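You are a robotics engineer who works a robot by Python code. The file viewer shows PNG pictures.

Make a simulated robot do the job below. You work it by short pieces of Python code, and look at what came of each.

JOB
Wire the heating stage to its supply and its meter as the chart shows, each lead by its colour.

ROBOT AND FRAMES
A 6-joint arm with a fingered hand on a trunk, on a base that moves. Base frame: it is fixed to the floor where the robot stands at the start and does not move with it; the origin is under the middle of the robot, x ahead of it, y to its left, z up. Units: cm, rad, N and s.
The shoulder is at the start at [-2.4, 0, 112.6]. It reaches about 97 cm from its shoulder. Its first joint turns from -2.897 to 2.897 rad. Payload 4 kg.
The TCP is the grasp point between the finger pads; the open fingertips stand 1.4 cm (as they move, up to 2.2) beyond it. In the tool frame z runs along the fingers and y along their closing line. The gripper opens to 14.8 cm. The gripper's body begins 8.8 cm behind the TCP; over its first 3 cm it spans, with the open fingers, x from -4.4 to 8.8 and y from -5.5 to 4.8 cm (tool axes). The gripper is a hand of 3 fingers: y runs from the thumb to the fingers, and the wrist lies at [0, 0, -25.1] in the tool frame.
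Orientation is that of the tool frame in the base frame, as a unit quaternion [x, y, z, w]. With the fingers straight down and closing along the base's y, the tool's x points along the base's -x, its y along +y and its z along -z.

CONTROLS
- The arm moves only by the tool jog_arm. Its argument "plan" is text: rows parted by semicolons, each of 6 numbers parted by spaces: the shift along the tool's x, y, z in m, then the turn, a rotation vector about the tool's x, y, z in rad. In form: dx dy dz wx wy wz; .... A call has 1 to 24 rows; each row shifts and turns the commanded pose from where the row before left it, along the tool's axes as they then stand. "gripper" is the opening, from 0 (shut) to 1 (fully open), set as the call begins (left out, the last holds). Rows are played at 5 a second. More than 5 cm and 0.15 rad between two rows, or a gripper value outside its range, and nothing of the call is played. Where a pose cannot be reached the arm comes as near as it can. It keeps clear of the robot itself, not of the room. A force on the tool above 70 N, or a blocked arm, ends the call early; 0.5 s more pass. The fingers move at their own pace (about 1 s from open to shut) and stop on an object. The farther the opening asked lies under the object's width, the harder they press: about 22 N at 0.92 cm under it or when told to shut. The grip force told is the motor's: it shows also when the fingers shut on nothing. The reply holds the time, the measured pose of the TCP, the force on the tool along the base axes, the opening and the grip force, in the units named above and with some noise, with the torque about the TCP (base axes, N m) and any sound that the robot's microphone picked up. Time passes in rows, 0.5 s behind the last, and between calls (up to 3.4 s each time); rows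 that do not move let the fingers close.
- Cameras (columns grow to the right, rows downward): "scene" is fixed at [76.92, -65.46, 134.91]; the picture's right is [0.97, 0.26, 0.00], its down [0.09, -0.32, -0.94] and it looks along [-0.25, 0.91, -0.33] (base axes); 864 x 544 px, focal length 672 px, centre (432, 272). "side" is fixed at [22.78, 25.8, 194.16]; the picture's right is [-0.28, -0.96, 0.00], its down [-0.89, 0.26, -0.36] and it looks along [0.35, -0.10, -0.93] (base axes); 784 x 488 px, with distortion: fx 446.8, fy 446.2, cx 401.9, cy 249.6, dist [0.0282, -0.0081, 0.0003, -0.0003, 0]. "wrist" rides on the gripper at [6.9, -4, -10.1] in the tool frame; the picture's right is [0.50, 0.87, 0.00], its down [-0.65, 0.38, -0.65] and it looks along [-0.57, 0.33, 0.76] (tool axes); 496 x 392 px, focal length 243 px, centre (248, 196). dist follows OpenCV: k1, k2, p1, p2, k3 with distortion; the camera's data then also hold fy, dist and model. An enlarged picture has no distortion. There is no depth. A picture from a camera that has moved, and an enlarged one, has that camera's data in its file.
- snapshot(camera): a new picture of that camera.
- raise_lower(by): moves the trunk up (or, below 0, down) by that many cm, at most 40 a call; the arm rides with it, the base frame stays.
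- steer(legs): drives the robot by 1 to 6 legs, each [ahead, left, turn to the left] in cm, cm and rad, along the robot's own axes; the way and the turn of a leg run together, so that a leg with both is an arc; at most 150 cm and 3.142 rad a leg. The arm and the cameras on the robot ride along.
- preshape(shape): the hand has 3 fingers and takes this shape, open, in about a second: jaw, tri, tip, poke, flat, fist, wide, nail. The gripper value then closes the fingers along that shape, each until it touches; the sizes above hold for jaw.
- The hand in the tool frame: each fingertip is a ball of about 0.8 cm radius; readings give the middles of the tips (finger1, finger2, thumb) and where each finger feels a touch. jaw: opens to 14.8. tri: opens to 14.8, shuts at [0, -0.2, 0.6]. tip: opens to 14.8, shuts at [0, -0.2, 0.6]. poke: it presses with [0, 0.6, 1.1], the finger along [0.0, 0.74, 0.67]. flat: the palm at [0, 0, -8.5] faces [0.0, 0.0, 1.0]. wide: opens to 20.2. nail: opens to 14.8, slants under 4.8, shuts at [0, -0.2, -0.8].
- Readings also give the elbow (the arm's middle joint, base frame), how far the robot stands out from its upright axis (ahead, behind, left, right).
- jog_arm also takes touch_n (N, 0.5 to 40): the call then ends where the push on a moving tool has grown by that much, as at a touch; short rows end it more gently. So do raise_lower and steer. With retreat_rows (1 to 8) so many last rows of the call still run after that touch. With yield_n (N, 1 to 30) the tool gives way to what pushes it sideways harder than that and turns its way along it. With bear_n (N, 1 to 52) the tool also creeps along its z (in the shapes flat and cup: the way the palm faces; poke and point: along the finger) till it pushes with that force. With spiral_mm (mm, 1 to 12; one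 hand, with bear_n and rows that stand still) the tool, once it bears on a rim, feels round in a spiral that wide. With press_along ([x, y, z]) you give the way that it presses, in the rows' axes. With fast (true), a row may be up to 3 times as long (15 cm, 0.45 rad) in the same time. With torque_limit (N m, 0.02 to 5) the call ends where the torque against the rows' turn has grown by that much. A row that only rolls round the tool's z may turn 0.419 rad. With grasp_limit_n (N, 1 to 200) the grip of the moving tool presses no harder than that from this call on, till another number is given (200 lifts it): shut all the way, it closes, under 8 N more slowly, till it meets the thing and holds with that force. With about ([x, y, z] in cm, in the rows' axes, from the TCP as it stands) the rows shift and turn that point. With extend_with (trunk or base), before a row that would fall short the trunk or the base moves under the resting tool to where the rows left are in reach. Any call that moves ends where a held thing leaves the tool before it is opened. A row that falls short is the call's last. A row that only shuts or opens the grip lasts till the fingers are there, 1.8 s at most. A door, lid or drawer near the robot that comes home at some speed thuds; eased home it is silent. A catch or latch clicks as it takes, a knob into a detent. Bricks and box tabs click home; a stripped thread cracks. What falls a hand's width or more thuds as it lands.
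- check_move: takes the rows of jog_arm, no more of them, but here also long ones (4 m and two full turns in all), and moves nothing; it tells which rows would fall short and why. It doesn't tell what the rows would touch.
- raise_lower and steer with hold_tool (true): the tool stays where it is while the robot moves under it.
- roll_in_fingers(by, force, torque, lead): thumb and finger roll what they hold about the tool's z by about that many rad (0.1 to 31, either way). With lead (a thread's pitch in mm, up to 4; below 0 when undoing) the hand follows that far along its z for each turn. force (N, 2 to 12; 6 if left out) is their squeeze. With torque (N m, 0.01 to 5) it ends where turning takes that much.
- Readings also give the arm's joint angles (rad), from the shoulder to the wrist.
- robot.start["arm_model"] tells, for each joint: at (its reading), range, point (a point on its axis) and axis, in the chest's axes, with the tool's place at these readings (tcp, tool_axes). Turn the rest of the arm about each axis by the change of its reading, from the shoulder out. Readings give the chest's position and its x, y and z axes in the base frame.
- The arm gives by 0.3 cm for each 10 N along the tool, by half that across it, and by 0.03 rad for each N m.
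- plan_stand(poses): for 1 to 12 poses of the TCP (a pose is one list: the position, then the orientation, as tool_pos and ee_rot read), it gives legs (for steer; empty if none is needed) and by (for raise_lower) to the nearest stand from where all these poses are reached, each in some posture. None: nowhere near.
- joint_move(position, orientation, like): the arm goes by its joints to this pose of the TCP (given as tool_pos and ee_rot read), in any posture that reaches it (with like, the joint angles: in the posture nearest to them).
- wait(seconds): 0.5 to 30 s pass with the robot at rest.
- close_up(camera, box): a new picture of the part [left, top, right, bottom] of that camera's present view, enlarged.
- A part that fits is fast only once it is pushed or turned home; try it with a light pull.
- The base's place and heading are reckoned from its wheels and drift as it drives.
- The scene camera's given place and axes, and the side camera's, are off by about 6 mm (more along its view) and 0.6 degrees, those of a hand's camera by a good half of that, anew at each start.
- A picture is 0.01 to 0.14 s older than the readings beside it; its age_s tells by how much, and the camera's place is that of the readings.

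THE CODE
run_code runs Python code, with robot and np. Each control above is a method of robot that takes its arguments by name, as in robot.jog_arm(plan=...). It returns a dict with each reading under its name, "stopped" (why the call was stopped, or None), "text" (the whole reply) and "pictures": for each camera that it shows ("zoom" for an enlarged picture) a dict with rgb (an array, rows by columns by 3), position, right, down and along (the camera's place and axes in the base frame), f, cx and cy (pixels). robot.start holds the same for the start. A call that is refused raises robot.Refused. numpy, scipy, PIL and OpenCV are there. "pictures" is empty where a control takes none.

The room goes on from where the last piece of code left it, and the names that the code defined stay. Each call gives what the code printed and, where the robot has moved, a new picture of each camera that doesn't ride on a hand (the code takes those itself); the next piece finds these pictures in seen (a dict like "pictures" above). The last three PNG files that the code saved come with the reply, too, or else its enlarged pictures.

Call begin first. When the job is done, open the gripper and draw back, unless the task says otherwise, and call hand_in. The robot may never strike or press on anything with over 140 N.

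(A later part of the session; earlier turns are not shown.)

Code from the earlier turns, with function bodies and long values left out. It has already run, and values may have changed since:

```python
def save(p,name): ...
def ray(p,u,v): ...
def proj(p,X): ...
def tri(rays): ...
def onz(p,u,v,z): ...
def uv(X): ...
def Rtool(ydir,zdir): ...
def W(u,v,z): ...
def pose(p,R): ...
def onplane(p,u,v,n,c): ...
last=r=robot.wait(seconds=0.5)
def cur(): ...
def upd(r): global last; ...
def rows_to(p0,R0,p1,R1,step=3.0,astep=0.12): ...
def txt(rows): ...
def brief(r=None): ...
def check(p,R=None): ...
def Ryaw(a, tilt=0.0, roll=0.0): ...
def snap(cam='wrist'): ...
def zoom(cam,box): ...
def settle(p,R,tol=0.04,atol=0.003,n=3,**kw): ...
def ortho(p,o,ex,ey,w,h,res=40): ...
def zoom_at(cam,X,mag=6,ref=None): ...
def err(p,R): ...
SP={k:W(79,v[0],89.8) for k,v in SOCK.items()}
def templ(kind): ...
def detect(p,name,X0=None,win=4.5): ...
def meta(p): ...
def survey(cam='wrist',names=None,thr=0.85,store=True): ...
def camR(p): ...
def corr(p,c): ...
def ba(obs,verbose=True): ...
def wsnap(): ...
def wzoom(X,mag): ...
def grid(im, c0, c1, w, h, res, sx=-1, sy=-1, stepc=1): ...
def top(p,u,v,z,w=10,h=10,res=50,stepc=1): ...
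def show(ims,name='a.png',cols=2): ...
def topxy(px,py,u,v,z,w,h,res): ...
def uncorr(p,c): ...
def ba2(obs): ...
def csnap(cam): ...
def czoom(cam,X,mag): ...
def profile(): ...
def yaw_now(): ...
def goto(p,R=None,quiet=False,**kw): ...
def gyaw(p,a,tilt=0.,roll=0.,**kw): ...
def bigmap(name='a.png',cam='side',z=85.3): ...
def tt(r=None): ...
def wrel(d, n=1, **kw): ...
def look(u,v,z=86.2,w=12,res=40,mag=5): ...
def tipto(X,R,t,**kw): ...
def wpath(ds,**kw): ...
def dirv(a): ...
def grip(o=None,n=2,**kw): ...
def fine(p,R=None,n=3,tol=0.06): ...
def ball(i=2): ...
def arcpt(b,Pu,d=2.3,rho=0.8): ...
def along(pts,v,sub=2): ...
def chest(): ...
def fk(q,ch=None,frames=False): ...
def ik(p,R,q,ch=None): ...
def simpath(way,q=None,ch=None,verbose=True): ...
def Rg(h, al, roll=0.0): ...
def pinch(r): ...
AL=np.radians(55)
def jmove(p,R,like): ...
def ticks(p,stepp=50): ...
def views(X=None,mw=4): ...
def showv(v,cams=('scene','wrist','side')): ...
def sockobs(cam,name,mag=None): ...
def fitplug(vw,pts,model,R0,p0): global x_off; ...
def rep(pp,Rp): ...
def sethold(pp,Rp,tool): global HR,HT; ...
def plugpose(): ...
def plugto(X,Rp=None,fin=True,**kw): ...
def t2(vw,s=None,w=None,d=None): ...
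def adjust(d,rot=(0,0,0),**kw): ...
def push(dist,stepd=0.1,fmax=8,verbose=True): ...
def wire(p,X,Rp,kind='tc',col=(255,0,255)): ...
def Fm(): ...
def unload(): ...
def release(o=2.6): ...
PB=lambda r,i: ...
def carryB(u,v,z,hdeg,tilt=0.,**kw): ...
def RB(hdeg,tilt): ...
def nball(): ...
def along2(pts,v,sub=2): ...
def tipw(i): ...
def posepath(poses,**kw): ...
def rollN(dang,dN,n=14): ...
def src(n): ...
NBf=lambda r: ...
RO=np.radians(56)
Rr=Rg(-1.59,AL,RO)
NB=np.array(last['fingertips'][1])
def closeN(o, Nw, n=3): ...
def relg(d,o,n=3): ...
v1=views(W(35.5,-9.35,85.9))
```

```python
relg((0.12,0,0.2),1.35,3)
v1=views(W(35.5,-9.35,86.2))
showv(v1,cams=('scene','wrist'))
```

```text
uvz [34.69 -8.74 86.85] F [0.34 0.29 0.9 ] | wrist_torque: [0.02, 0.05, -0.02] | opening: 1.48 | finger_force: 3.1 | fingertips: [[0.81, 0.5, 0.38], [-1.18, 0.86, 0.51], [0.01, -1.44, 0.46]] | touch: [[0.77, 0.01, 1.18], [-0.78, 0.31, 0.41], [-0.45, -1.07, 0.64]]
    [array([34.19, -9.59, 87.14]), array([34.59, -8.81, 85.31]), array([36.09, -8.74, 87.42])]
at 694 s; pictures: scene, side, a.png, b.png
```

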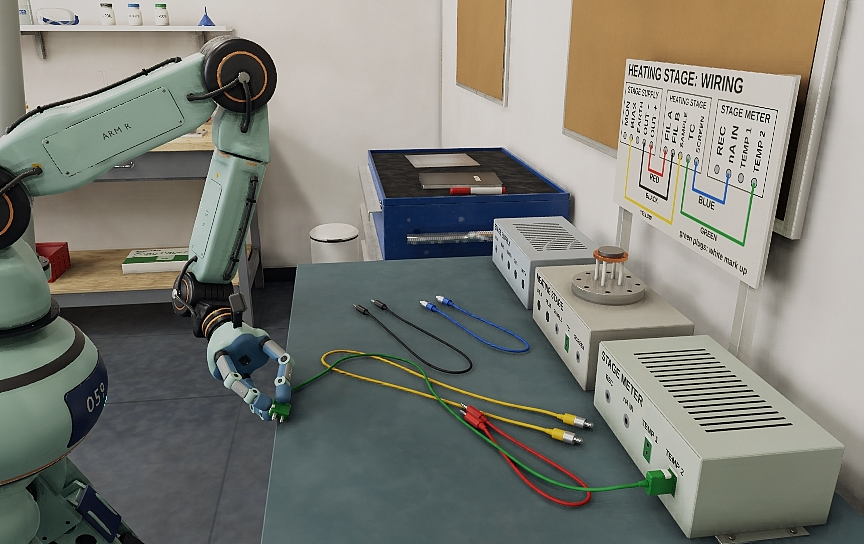

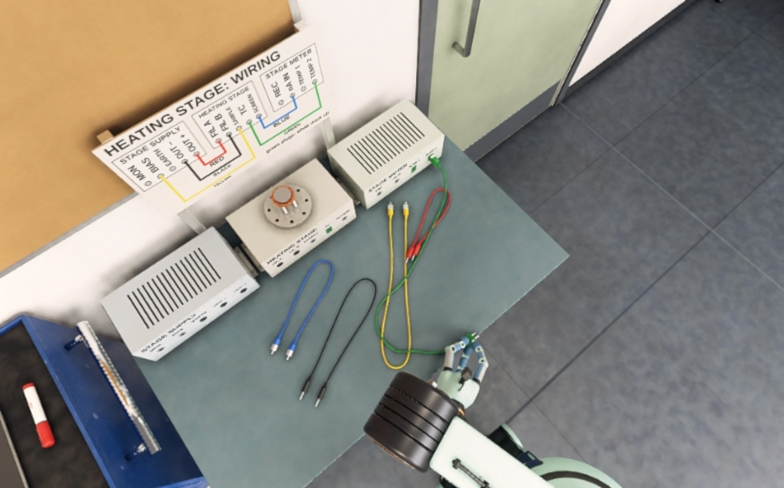

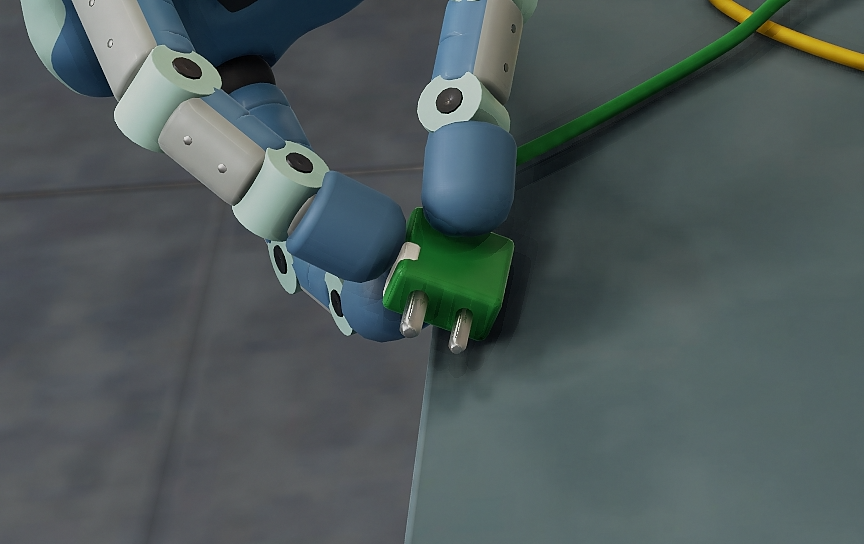

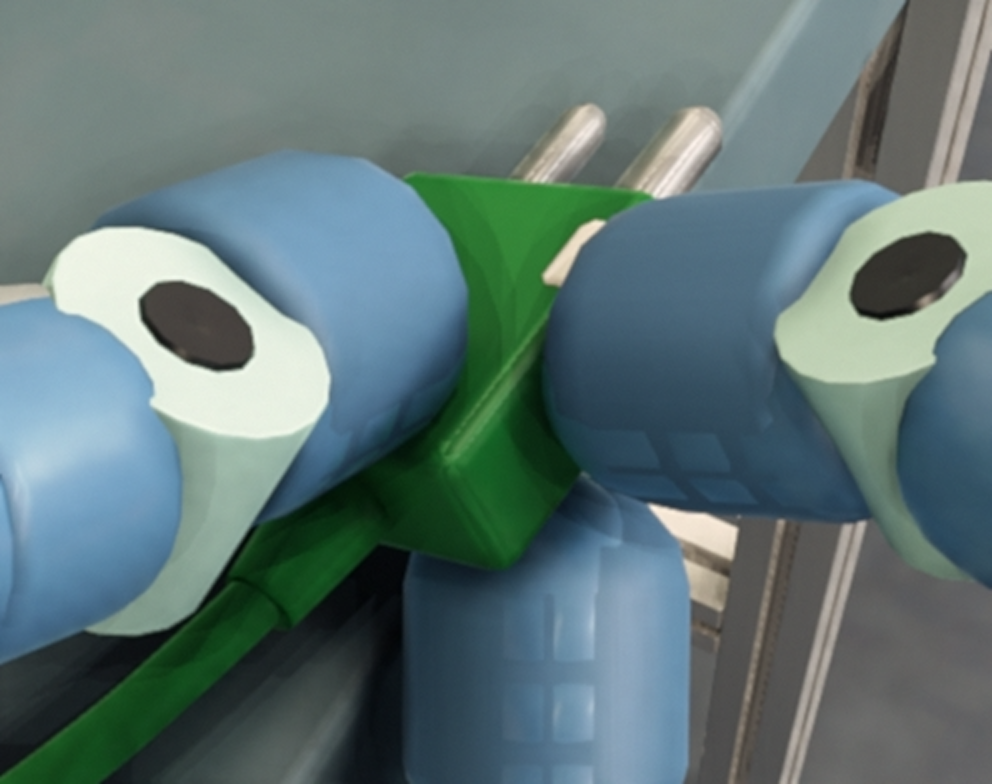

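```python
ft=np.array(last['fingertips']); PT=(ft[1]+ft[2])/2; print(PT)
p0,R0=cur(); X0=uv(p0+R0@PT); print(X0)
poses=[]
for i in range(1,15):
    s=i/14
    ro=RO*(1-max(0,(s-0.15)/0.85))
    X=W(X0[0]+3.0*max(0,(s-0.15)/0.85),X0[1],X0[2]+0.9*min(1,s/0.3))
    Ri=Rg(-1.59,AL,ro); poses.append((X-Ri@PT,Ri))
posepath(poses); tt(); print([tipw(i) for i in range(3)])
v1=views(W(38.3,-9.35,86.8))
showv(v1)
```

```text
[-0.58 -0.29  0.48]
[35.34 -8.77 86.36]
uvz [38.4  -8.71 88.  ] F [-0.15 -0.59  0.  ] | wrist_torque: [0.02, -0.04, 0.0] | opening: 1.48 | finger_force: 3.4 | fingertips: [[0.92, 0.5, 0.38], [-1.3, 0.78, 0.51], [-0.05, -1.38, 0.6]] | touch: [-, [-0.79, 0.22, 0.47], [-0.44, -0.95, 0.69]]
[array([38.41, -9.62, 88.64]), array([37.07, -8.69, 87.11]), array([39.57, -8.81, 87.05])]
at 698 s; pictures: scene, side, a.png, b.png, c.png
```

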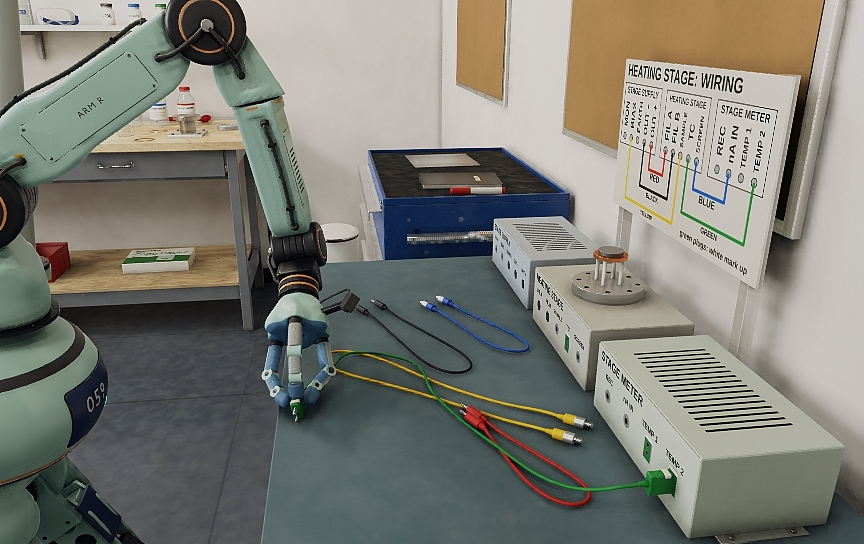

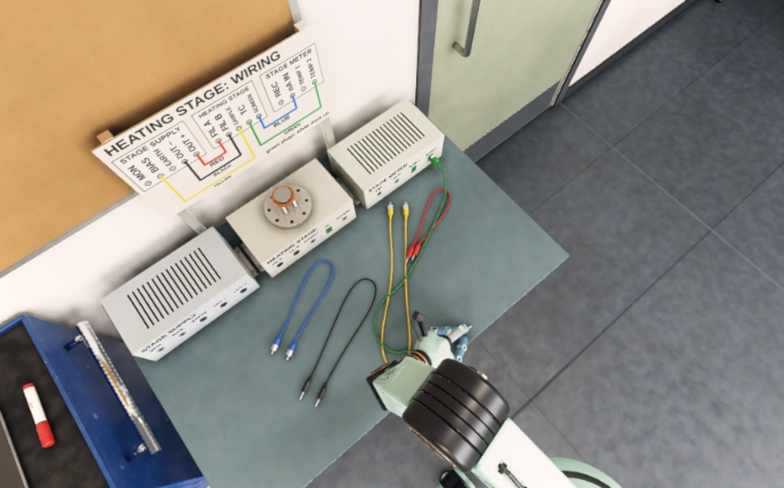

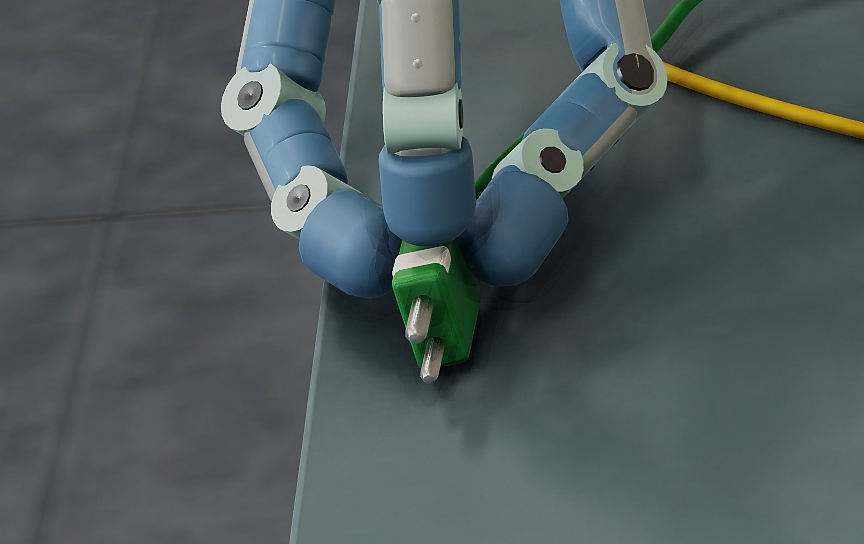

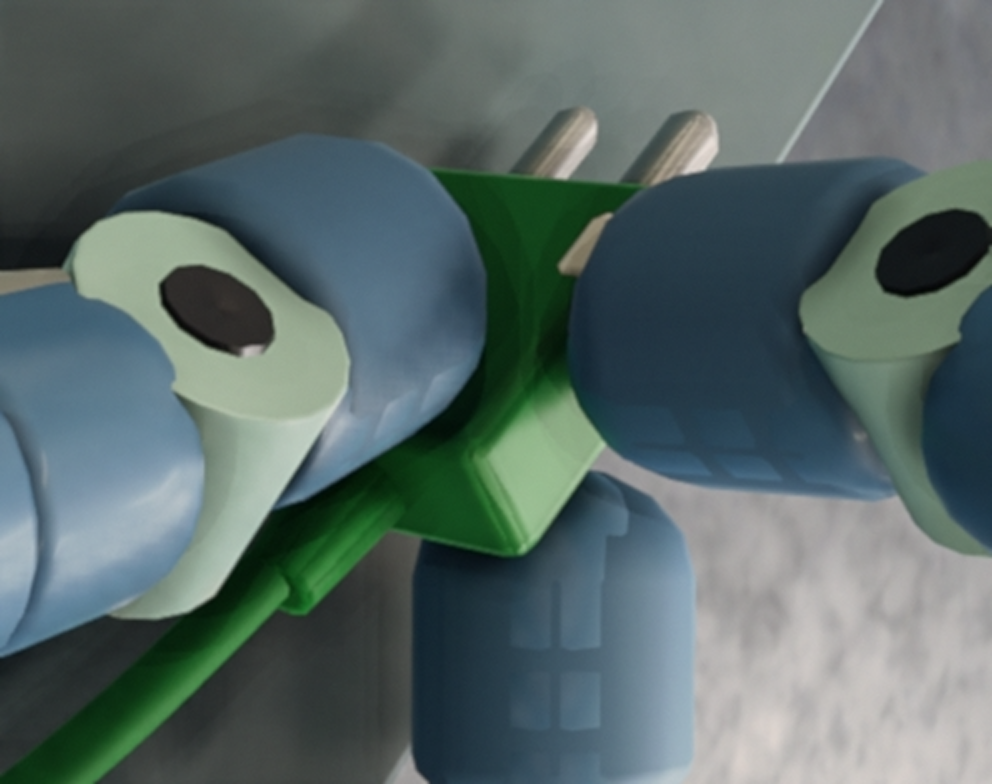

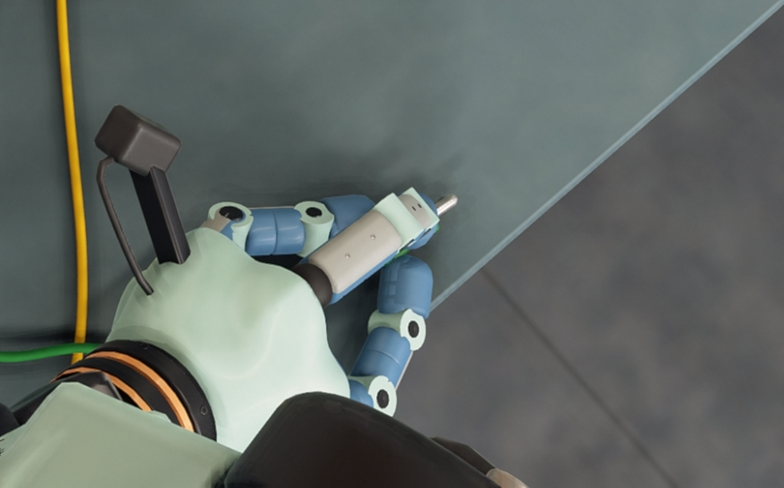

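```python
p0,R0=cur()
goto(p0+W(0,0,-0.7),R0,step=0.08,touch_n=1.5); tt(); print([tipw(i) for i in range(3)])
v1=views(W(38.3,-9.35,86.4))
showv(v1,cams=('scene','wrist'))
```

```text
uvz [38.43 -8.76 87.89] F(uvz) [ 0.6  -0.37  1.  ] open 1.48 ff 3.4 stop stopped in row 5: the force on the tool changed by as much as was asked; the commanded pose now lies on the row's line, as far along as the tool got
uvz [38.43 -8.76 87.89] F [ 0.6  -0.37  1.  ] | wrist_torque: [-0.02, 0.02, 0.05] | opening: 1.48 | finger_force: 3.4 | fingertips: [[0.92, 0.5, 0.38], [-1.19, 0.79, 0.51], [-0.01, -1.41, 0.44]] | touch: [-, [-0.8, 0.3, 0.5], [-0.41, -0.85, 0.53]] | stopped in row 5: the force on the tool changed by as much as was asked; the commanded pose now lies on the row's line, as far along as the tool got
[array([38.44, -9.67, 88.53]), array([37.15, -8.79, 87.08]), array([39.65, -8.73, 87.05])]
at 699 s; pictures: scene, side, a.png, b.png
```

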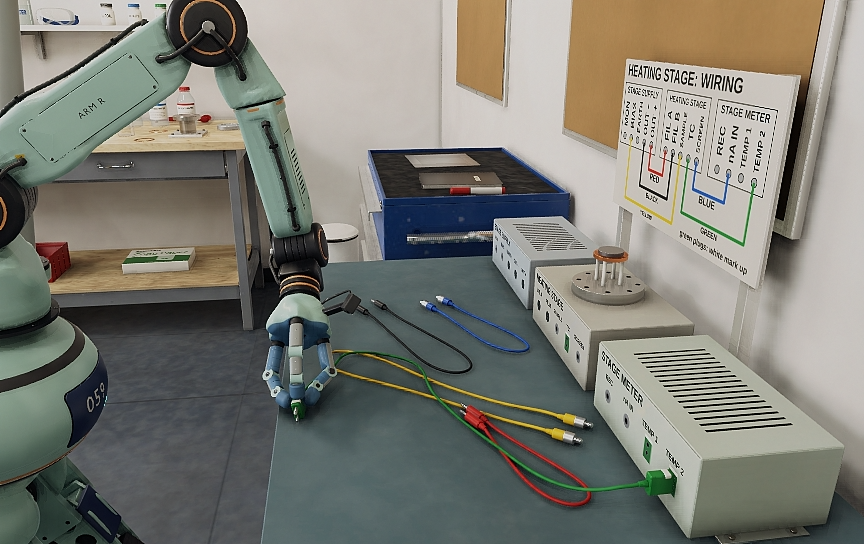

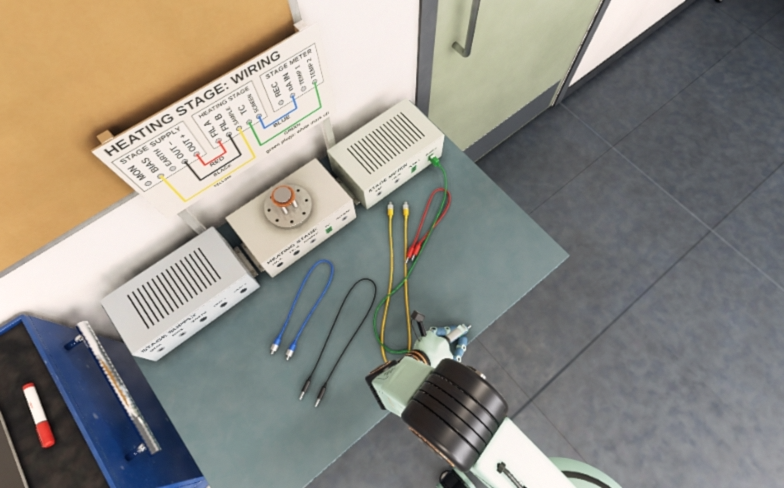

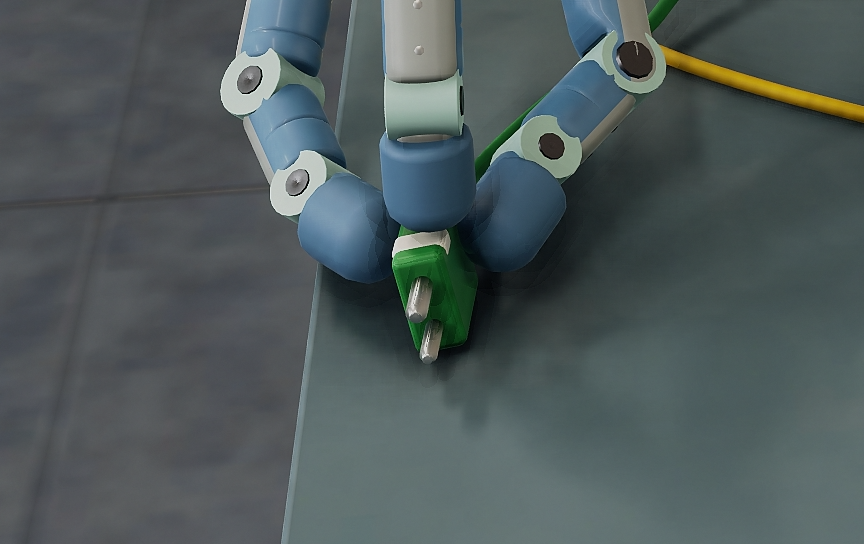

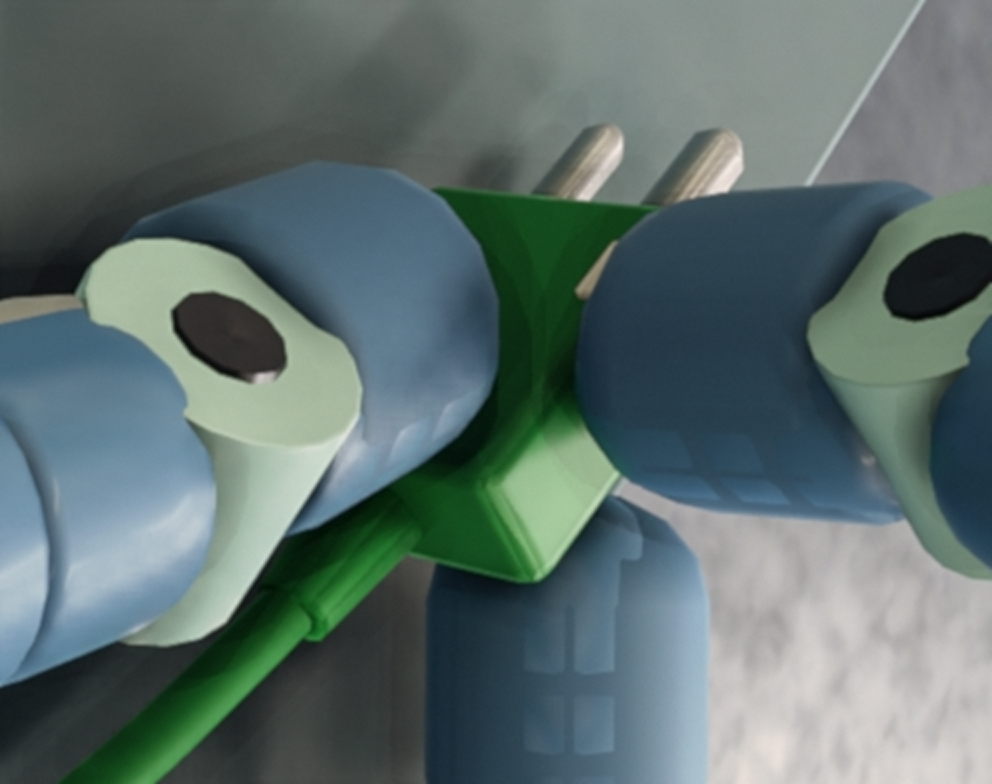

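```python
relg((0.05,0,-0.15),1.45,2)
relg((0.1,0.05,-0.3),2.0,4)
v1=views(W(38.3,-9.35,86.4))
showv(v1,cams=('scene','wrist'))
```

```text
uvz [38.45 -8.85 87.75] F [0.93 0.14 1.3 ] | wrist_torque: [0.01, 0.01, 0.01] | opening: 1.56 | finger_force: 0.0 | fingertips: [[0.92, 0.5, 0.38], [-1.38, 0.93, 0.54], [-0.01, -1.41, 0.44]] | touch: [-, [-0.9, 0.36, 0.5], [-0.37, -0.92, 0.63]]
    [array([38.46, -9.77, 88.39]), array([36.95, -8.85, 86.84]), array([39.67, -8.83, 86.91])]
uvz [38.56 -8.63 87.37] F [ 0.59 -0.15  1.3 ] | wrist_torque: [-0.02, 0.0, 0.0] | opening: 1.99 | finger_force: 0.1 | fingertips: [[1.19, 0.66, 0.36], [-1.38, 0.89, 0.5], [0.06, -1.63, 0.45]] | touch: [[1.04, 0.19, 1.0], -, -]
    [array([38.56, -9.7 , 88.28]), array([37.1 , -8.58, 86.47]), array([40.  , -8.59, 86.49])]
at 702 s; pictures: scene, side, a.png, b.png
```

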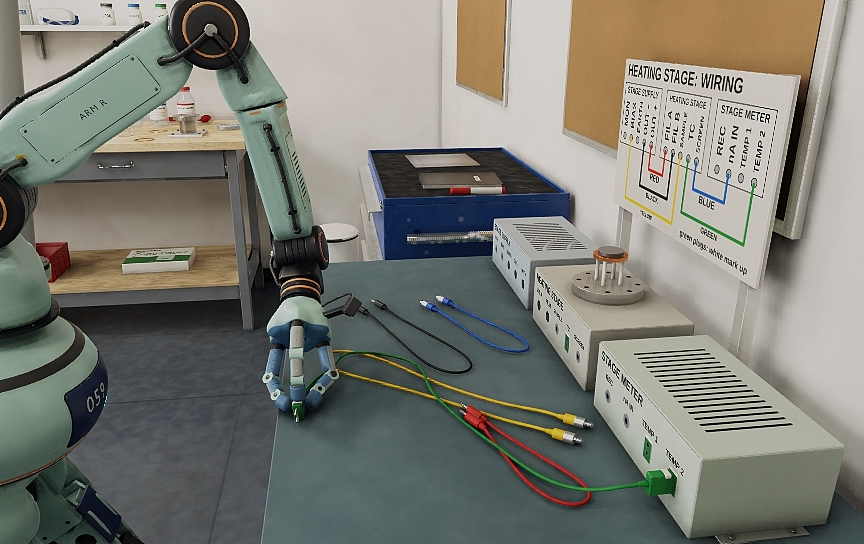

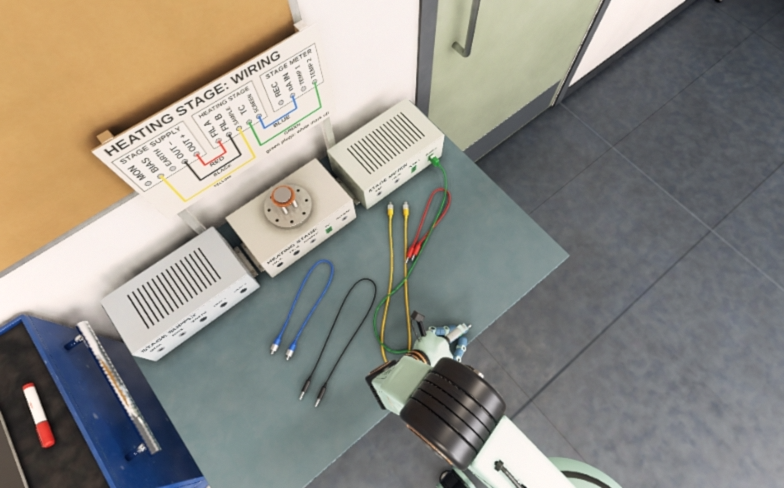

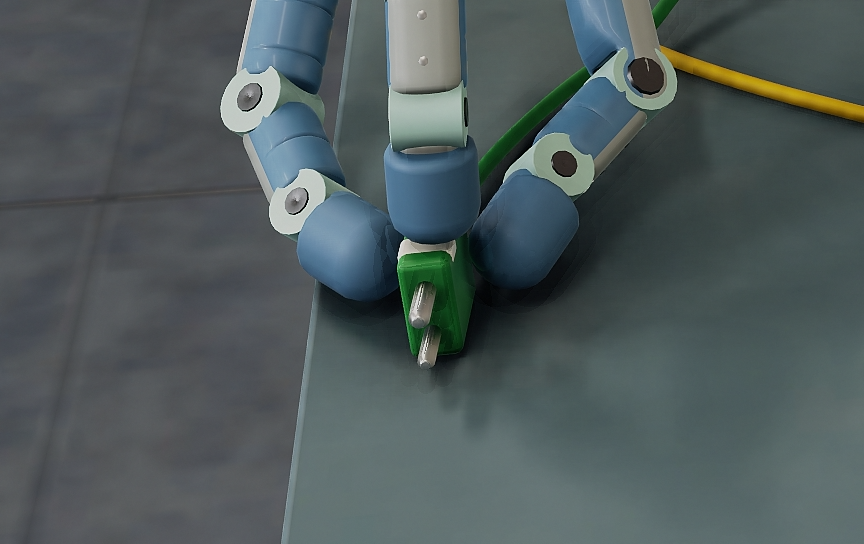

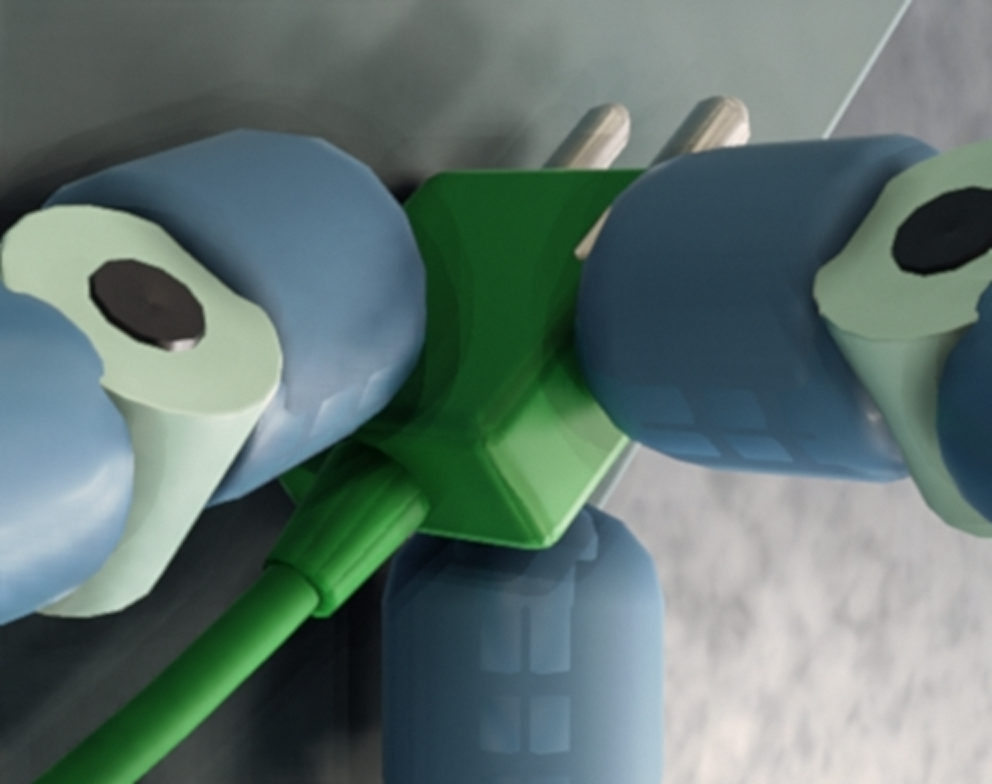

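```python
relg((0,-0.12,0.0),1.6,2)
relg((0,0,0.0),1.25,2)
relg((0,0,0.0),0.9,2)
wrel((0,0,1.0),5); tt()
wrel((1,0,3.0),4); tt()
v1=views()
showv(v1)
```

```text
uvz [38.54 -8.62 87.44] F [ 1.31 -0.24  1.5 ] | wrist_torque: [-0.03, 0.0, 0.01] | opening: 1.78 | finger_force: 3.5 | fingertips: [[1.19, 0.66, 0.36], [-1.22, 0.7, 0.33], [0.0, -1.47, 0.49]] | touch: [[0.99, 0.2, 1.15], [-0.95, 0.14, 0.45], [-0.37, -0.92, 0.53]]
    [array([38.54, -9.69, 88.35]), array([37.32, -8.47, 86.67]), array([39.81, -8.63, 86.56])]
uvz [38.42 -8.91 87.23] F [ 0.47 -0.42  3.05] | wrist_torque: [-0.12, -0.02, 0.0] | opening: 1.77 | finger_force: 13.3 | fingertips: [[1.09, 0.61, 0.34], [-1.09, 0.68, 0.43], [-0.05, -1.29, 0.4]] | touch: [[0.77, 0.51, 1.19], [-0.72, 0.3, 0.39], [-0.32, -0.83, 0.4]]
    [array([38.42, -9.9 , 88.07]), array([37.29, -8.9 , 86.49]), array([39.52, -8.87, 86.44])]
uvz [38.51 -8.77 87.48] F [ 0.75 -1.41  5.17] | wrist_torque: [-0.17, -0.09, 0.04] | opening: 1.77 | finger_force: 19.9 | fingertips: [[0.98, 0.57, 0.24], [-1.03, 0.72, 0.52], [-0.01, -1.22, 0.36]] | touch: [[0.91, 0.45, 1.08], [-0.84, 0.25, 0.41], [-0.23, -0.89, 0.38]]
    [array([38.49, -9.61, 88.28]), array([37.37, -8.88, 86.75]), array([39.56, -8.74, 86.77])]
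uvz [38.5  -8.84 88.38] F [-0.92  0.39 -0.7 ] | wrist_torque: [0.01, -0.02, 0.05] | opening: 1.64 | finger_force: 13.2 | fingertips: [[0.69, 0.45, 0.22], [-1.06, 0.7, 0.38], [0.0, -1.32, 0.52]] | touch: [[0.44, 0.19, 0.76], [-0.82, 0.26, 0.42], [-0.34, -1.01, 0.43]]
uvz [39.43 -8.82 91.5 ] F [ 0.2 -0.3  0.1] | wrist_torque: [0.01, 0.0, -0.03] | opening: 1.64 | finger_force: 11.9 | fingertips: [[0.72, 0.46, 0.29], [-1.13, 0.59, 0.31], [0.03, -1.47, 0.5]] | touch: [[0.43, 0.07, 0.51], [-0.79, 0.14, 0.36], [-0.31, -0.94, 0.55]]
at 707 s; pictures: scene, side, a.png, b.png, c.png
```

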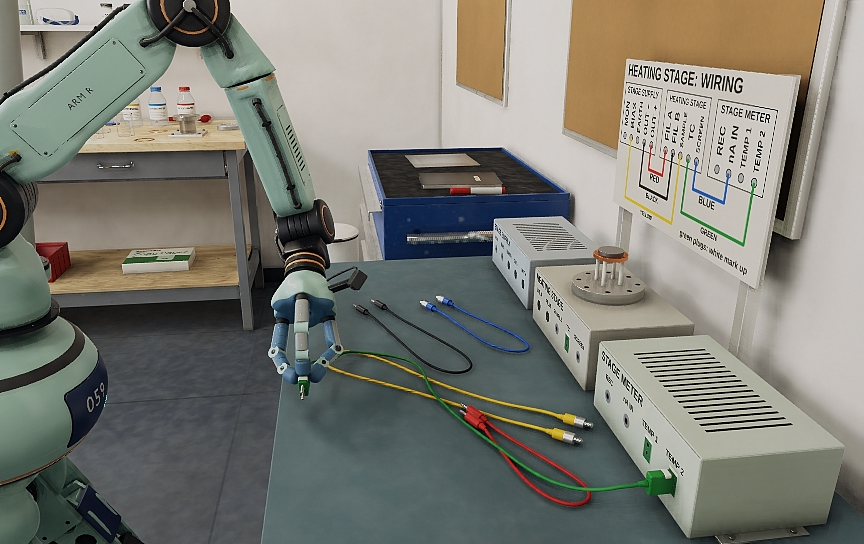

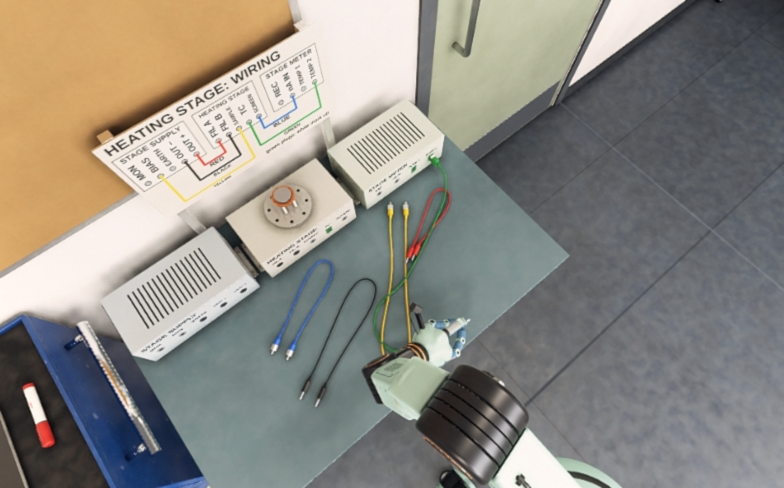

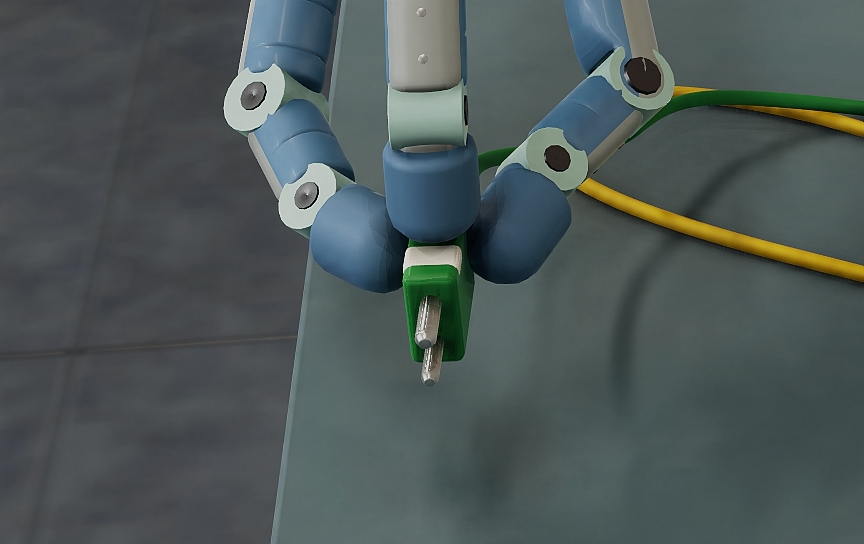

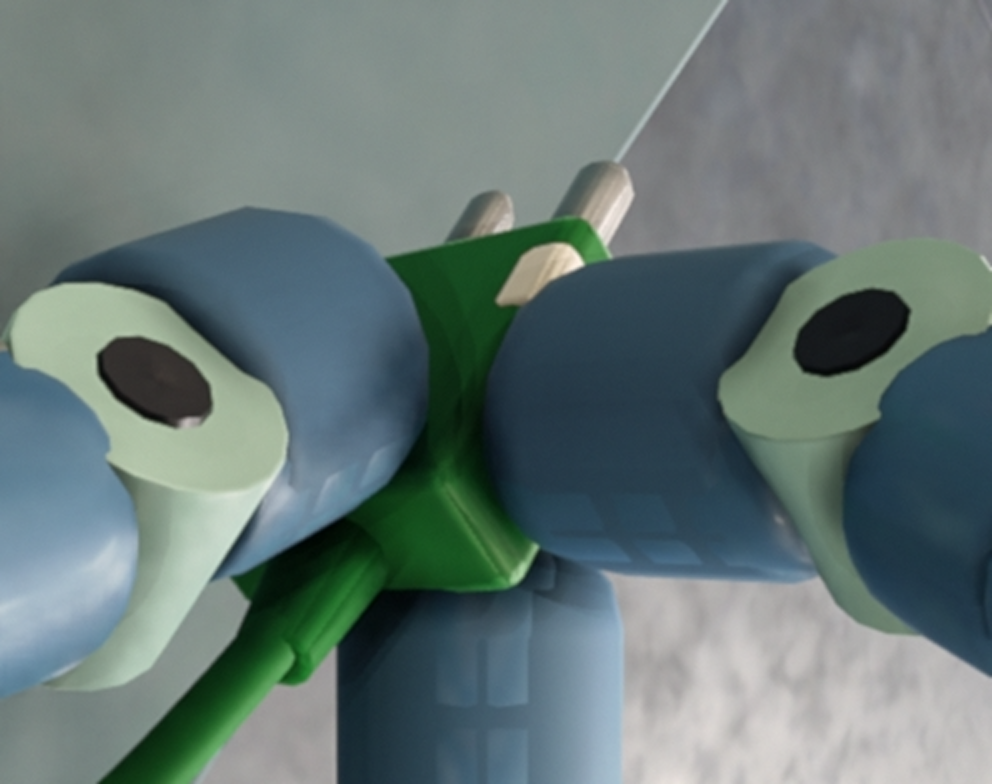

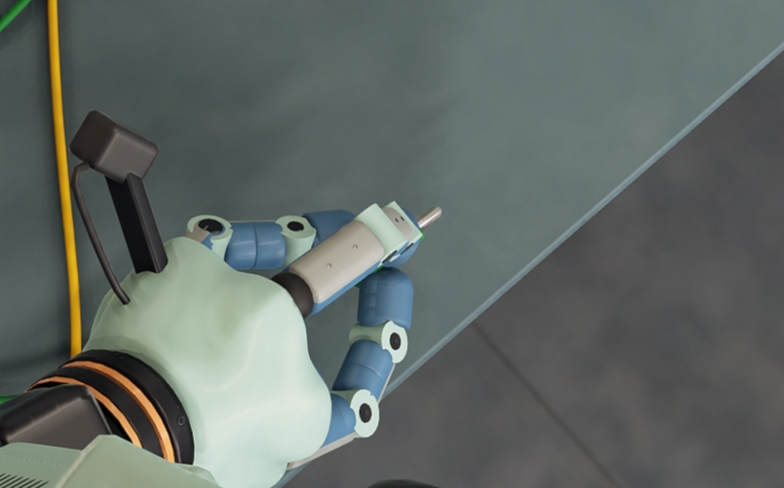

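```python
A68=np.radians(68)
way=[(W(44,-9,96),Rg(-1.3,AL)),(W(52,-8,98),Rg(-0.7,np.radians(60))),(W(60,-4,97),Rg(-0.1,A68)),(W(70,-0.6,90.5),Rg(0,A68)),(W(77,-0.6,89.5),Rg(0,A68))]
simpath(way)
print(last['joint angles'])
for s in ('BIAS','OUT-','OUT+','FILA','nA'):
    S=SP[s]; print(s,S)
```

```text
Traceback (most recent call last):
  File "code104", line 3, in <module>
    simpath(way)
    ~~~~~~~^^^^^
  File "code47", line 27, in simpath
    q=np.array(last['joint angles'] if q is None else q,float); p0,R0=fk(q,ch); ok=True
                                                                      ~~^^^^^^
  File "code47", line 10, in fk
    a=AX[i]/np.linalg.norm(AX[i]); Jp.append(Rr@PT[i]+t); Ja.append(Rr@a)
                                             ~~^~~~~~
ValueError: matmul: Input operand 1 does not have enough dimensions (has 0, gufunc core with signature (n?,k),(k,m?)->(n?,m?) requires 1)
at 707 s; pictures: none, as the robot has not moved
```

```python
PT=np.array(robot.start['arm_model']['point'],float)
print(uv(fk(last['joint angles'])[0]),uv(cur()[0]))
simpath(way)
print(last['joint angles'])
for s in ('BIAS','OUT-','OUT+','FILA','nA'):
    S=SP[s]; print(s,S)
```

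```text
[39.5  -8.84 91.63] [39.43 -8.82 91.5 ]
[44. -9. 96.] q [-0.2   0.52  2.14  1.73 -1.    0.61] maxstep 0.08 min|q6| 1.00 
[52. -8. 98.] q [-0.09  0.47  2.27  0.94 -0.87  0.77] maxstep 0.13 min|q6| 0.87 
[60. -4. 97.] q [ 0.11  0.6   2.2  -0.03 -0.96  1.07] maxstep 0.14 min|q6| 0.87 
[70.  -0.6 90.5] q [ 0.07  0.87  1.81 -0.09 -0.84  1.09] maxstep 0.07 min|q6| 0.84 
[77.  -0.6 89.5] q [ 0.06  0.99  1.51 -0.1  -0.67  1.11] maxstep 0.10 min|q6| 0.67 
[-0.208, 0.649, 0.0, 2.073, 1.96, -1.075, 0.723]
BIAS [56.42 69.09 89.06]
OUT- [60.82 59.13 89.  ]
OUT+ [63.01 54.13 88.96]
FILA [67.24 44.55 88.88]
nA [82.28 10.12 88.83]
at 707 s; pictures: none, as the robot has not moved
```

```python
goto(W(43,-9,97),Rg(-1.3,AL),step=1.5,astep=0.07)
goto(W(50,-8,101),Rg(-0.7,np.radians(60)),step=1.5,astep=0.07)
goto(W(58,-4,101),Rg(-0.1,A68),step=1.5,astep=0.07)
tt()
bigmap('a.png')
```

```text
uvz [43.21 -8.95 96.72] F(uvz) [-0.68  0.18 -0.6 ] open 1.7 ff 12.9 stop None
uvz [ 49.83  -7.97 101.06] F(uvz) [-0.41  0.07  0.3 ] open 1.78 ff 14.5 stop None
uvz [ 58.01  -4.1  101.06] F(uvz) [0.16 0.37 0.2 ] open 1.69 ff 14.0 stop None
uvz [ 58.01  -4.1  101.06] F [0.16 0.37 0.2 ] | wrist_torque: [0.0, 0.01, 0.0] | opening: 1.69 | finger_force: 14.0 | fingertips: [[0.8, 0.36, 0.28], [-1.13, 0.59, 0.31], [0.02, -1.27, 0.42]] | touch: [[0.34, 0.07, 0.52], [-0.85, 0.11, 0.41], [-0.22, -0.91, 0.37]]
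at 713 s; pictures: scene, side, a.png
```

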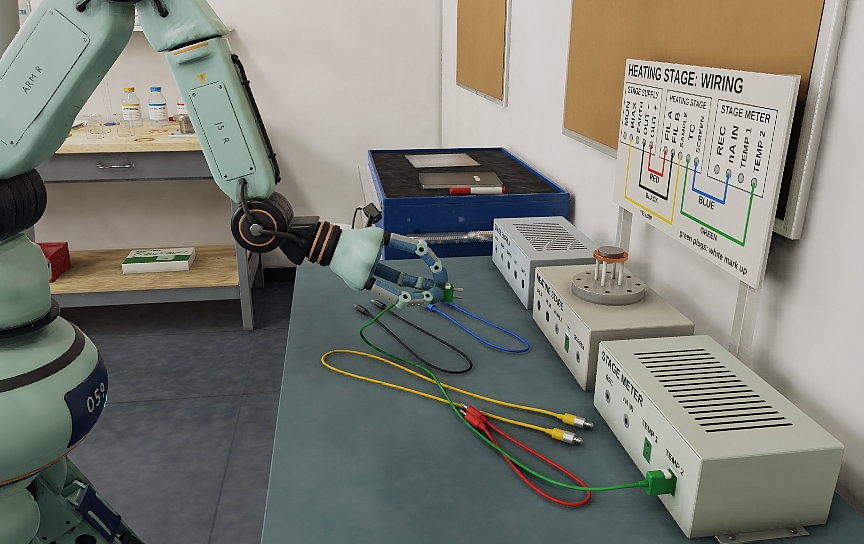

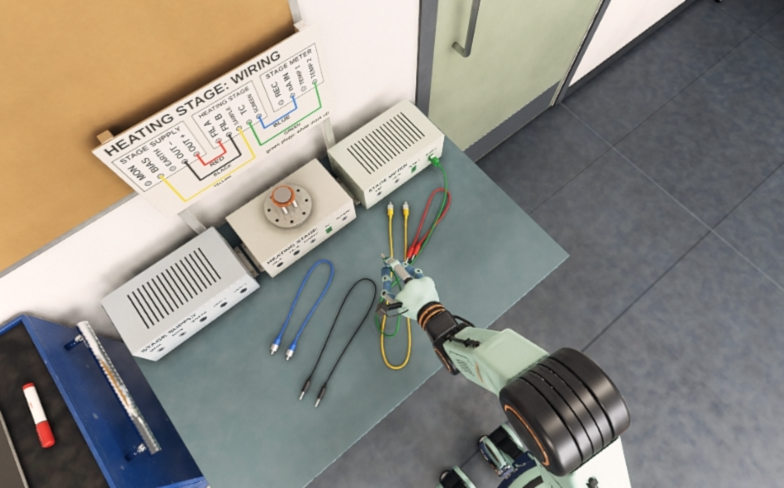

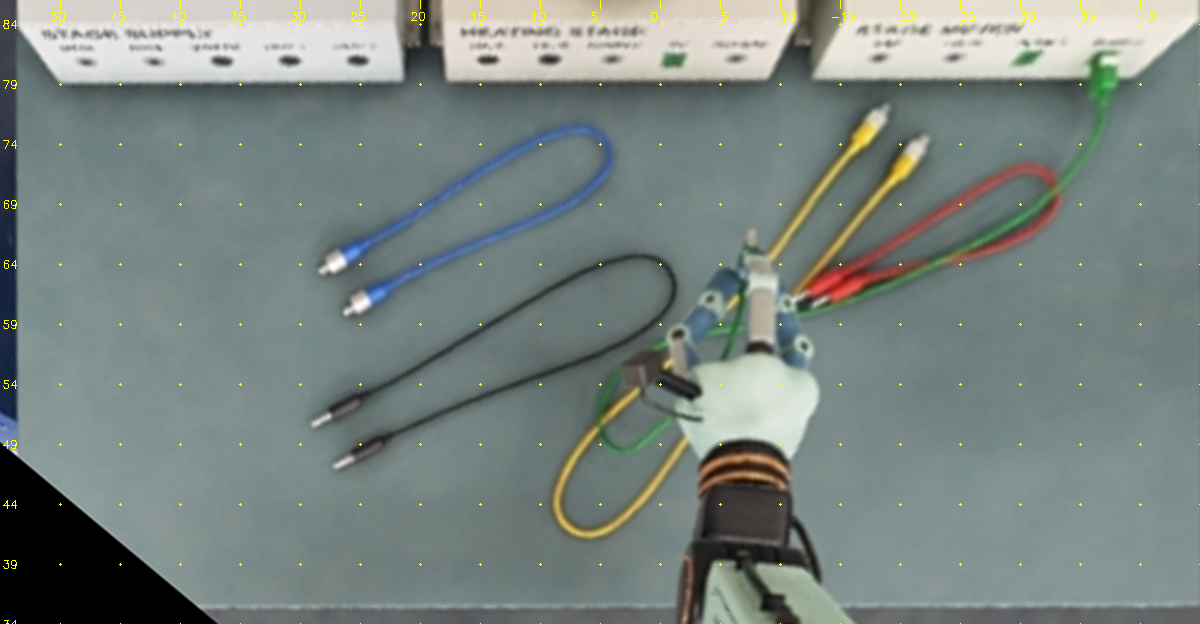

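```python
goto(W(66,-1.5,95),Rg(0,A68),step=1.2,astep=0.07)
goto(W(71,-0.64,90.0),Rg(0,A68),step=0.8,astep=0.07)
grip(0.6,4); tt()
vw=views(); showv(vw)
```

```text
uvz [66.04 -1.43 94.91] F(uvz) [-0.26 -0.1  -0.6 ] open 1.69 ff 13.4 stop None
uvz [71.02 -0.63 90.1 ] F(uvz) [-0.03 -0.32 -1.1 ] open 1.69 ff 13.3 stop None
uvz [71.01 -0.62 90.12] F [0.09 0.05 0.  ] | wrist_torque: [-0.01, -0.02, 0.01] | opening: 1.79 | finger_force: 15.4 | fingertips: [[0.74, 0.3, 0.4], [-1.13, 0.59, 0.31], [0.02, -1.27, 0.42]] | touch: [[0.29, 0.07, 0.49], [-0.79, 0.23, 0.45], [-0.18, -0.88, 0.35]]
at 719 s; pictures: scene, side, a.png, b.png, c.png
```

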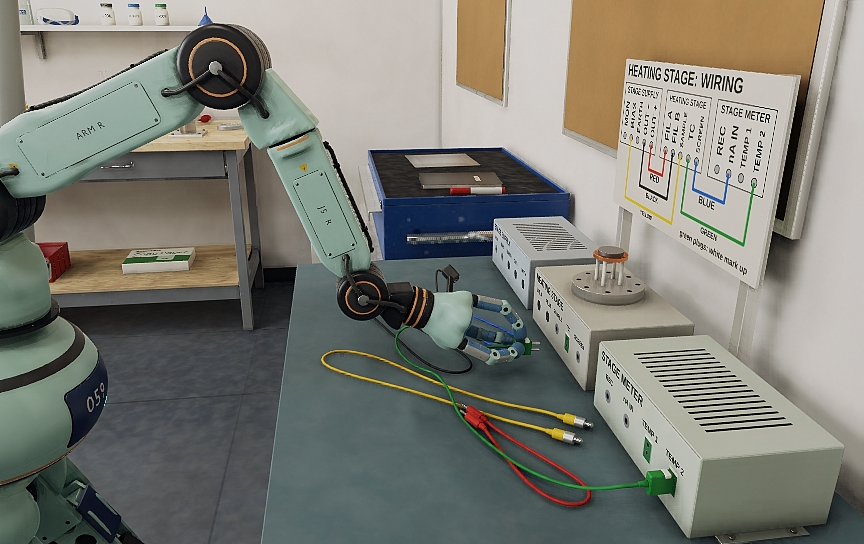

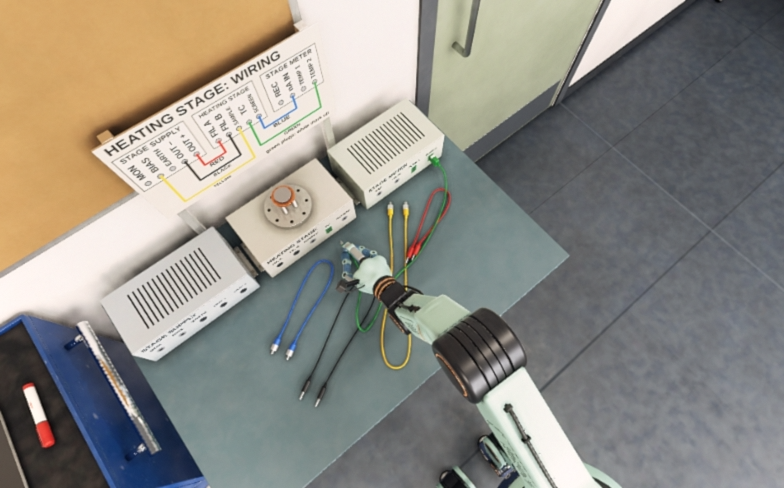

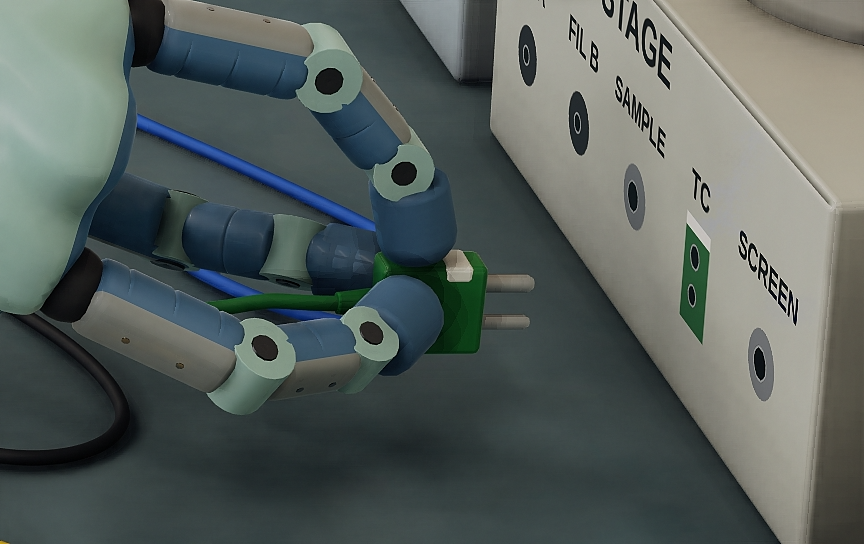

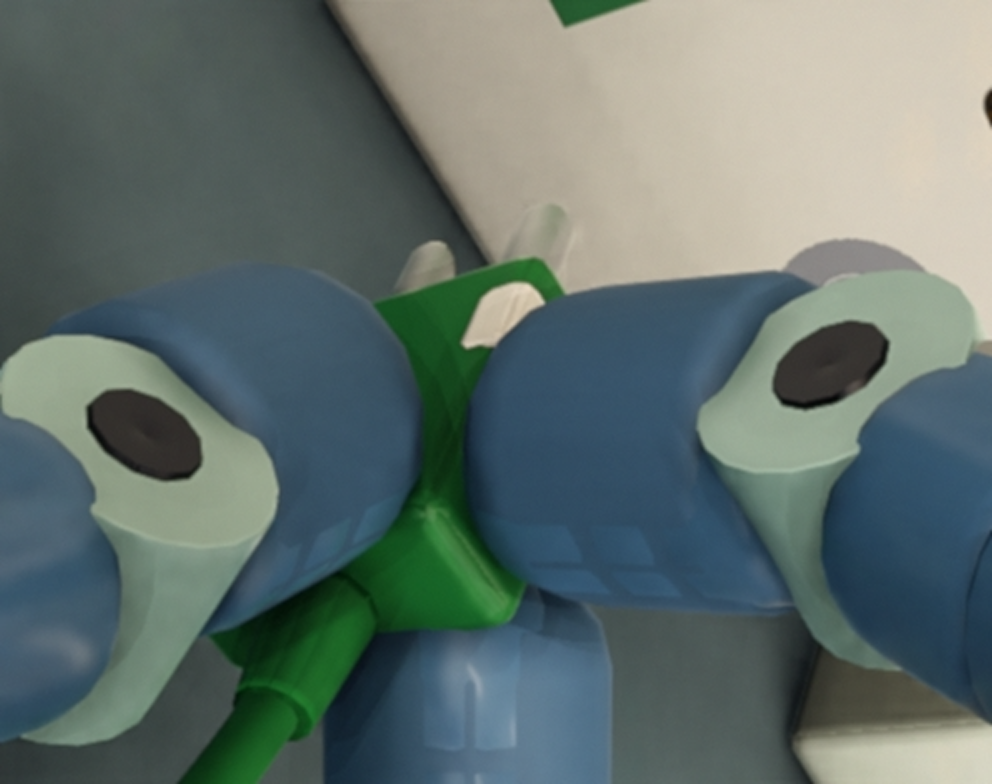

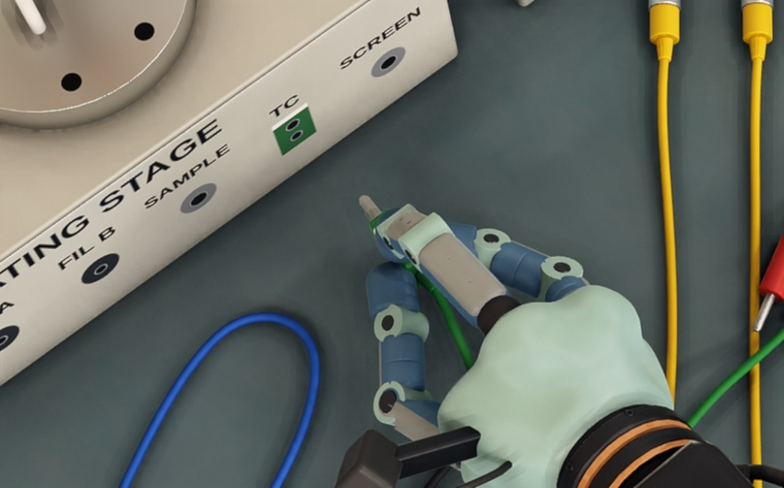

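```python
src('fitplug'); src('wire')
print('k',t2(vw,s=(532,283),w=(552,215),d=(363,199)))
print('n',t2(vw,s=(528,321),w=(436,250)))
print('re',t2(vw,s=(338,301),w=(268,715)))
```

```text
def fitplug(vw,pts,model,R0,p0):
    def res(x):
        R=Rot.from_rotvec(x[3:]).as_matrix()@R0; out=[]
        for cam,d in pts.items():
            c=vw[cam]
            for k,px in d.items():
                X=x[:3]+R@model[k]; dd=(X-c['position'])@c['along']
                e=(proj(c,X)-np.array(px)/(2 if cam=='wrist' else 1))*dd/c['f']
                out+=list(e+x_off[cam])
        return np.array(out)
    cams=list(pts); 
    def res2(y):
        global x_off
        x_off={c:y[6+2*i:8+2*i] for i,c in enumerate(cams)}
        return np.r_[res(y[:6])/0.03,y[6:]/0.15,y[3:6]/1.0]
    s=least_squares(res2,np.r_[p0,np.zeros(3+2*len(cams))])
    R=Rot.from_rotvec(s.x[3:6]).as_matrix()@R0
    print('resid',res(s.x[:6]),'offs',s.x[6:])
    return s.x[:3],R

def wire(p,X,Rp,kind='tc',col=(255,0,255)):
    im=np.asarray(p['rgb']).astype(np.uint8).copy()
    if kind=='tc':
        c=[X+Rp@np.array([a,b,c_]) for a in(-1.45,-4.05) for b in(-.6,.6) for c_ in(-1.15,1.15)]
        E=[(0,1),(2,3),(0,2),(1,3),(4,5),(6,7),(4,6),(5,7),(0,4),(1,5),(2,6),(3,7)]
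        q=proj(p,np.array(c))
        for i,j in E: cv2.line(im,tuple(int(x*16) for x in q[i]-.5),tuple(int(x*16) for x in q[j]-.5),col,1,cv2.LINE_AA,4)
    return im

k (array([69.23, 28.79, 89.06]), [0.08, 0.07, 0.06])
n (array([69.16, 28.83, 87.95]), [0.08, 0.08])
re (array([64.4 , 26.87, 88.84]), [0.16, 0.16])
at 719 s; pictures: none, as the robot has not moved
```

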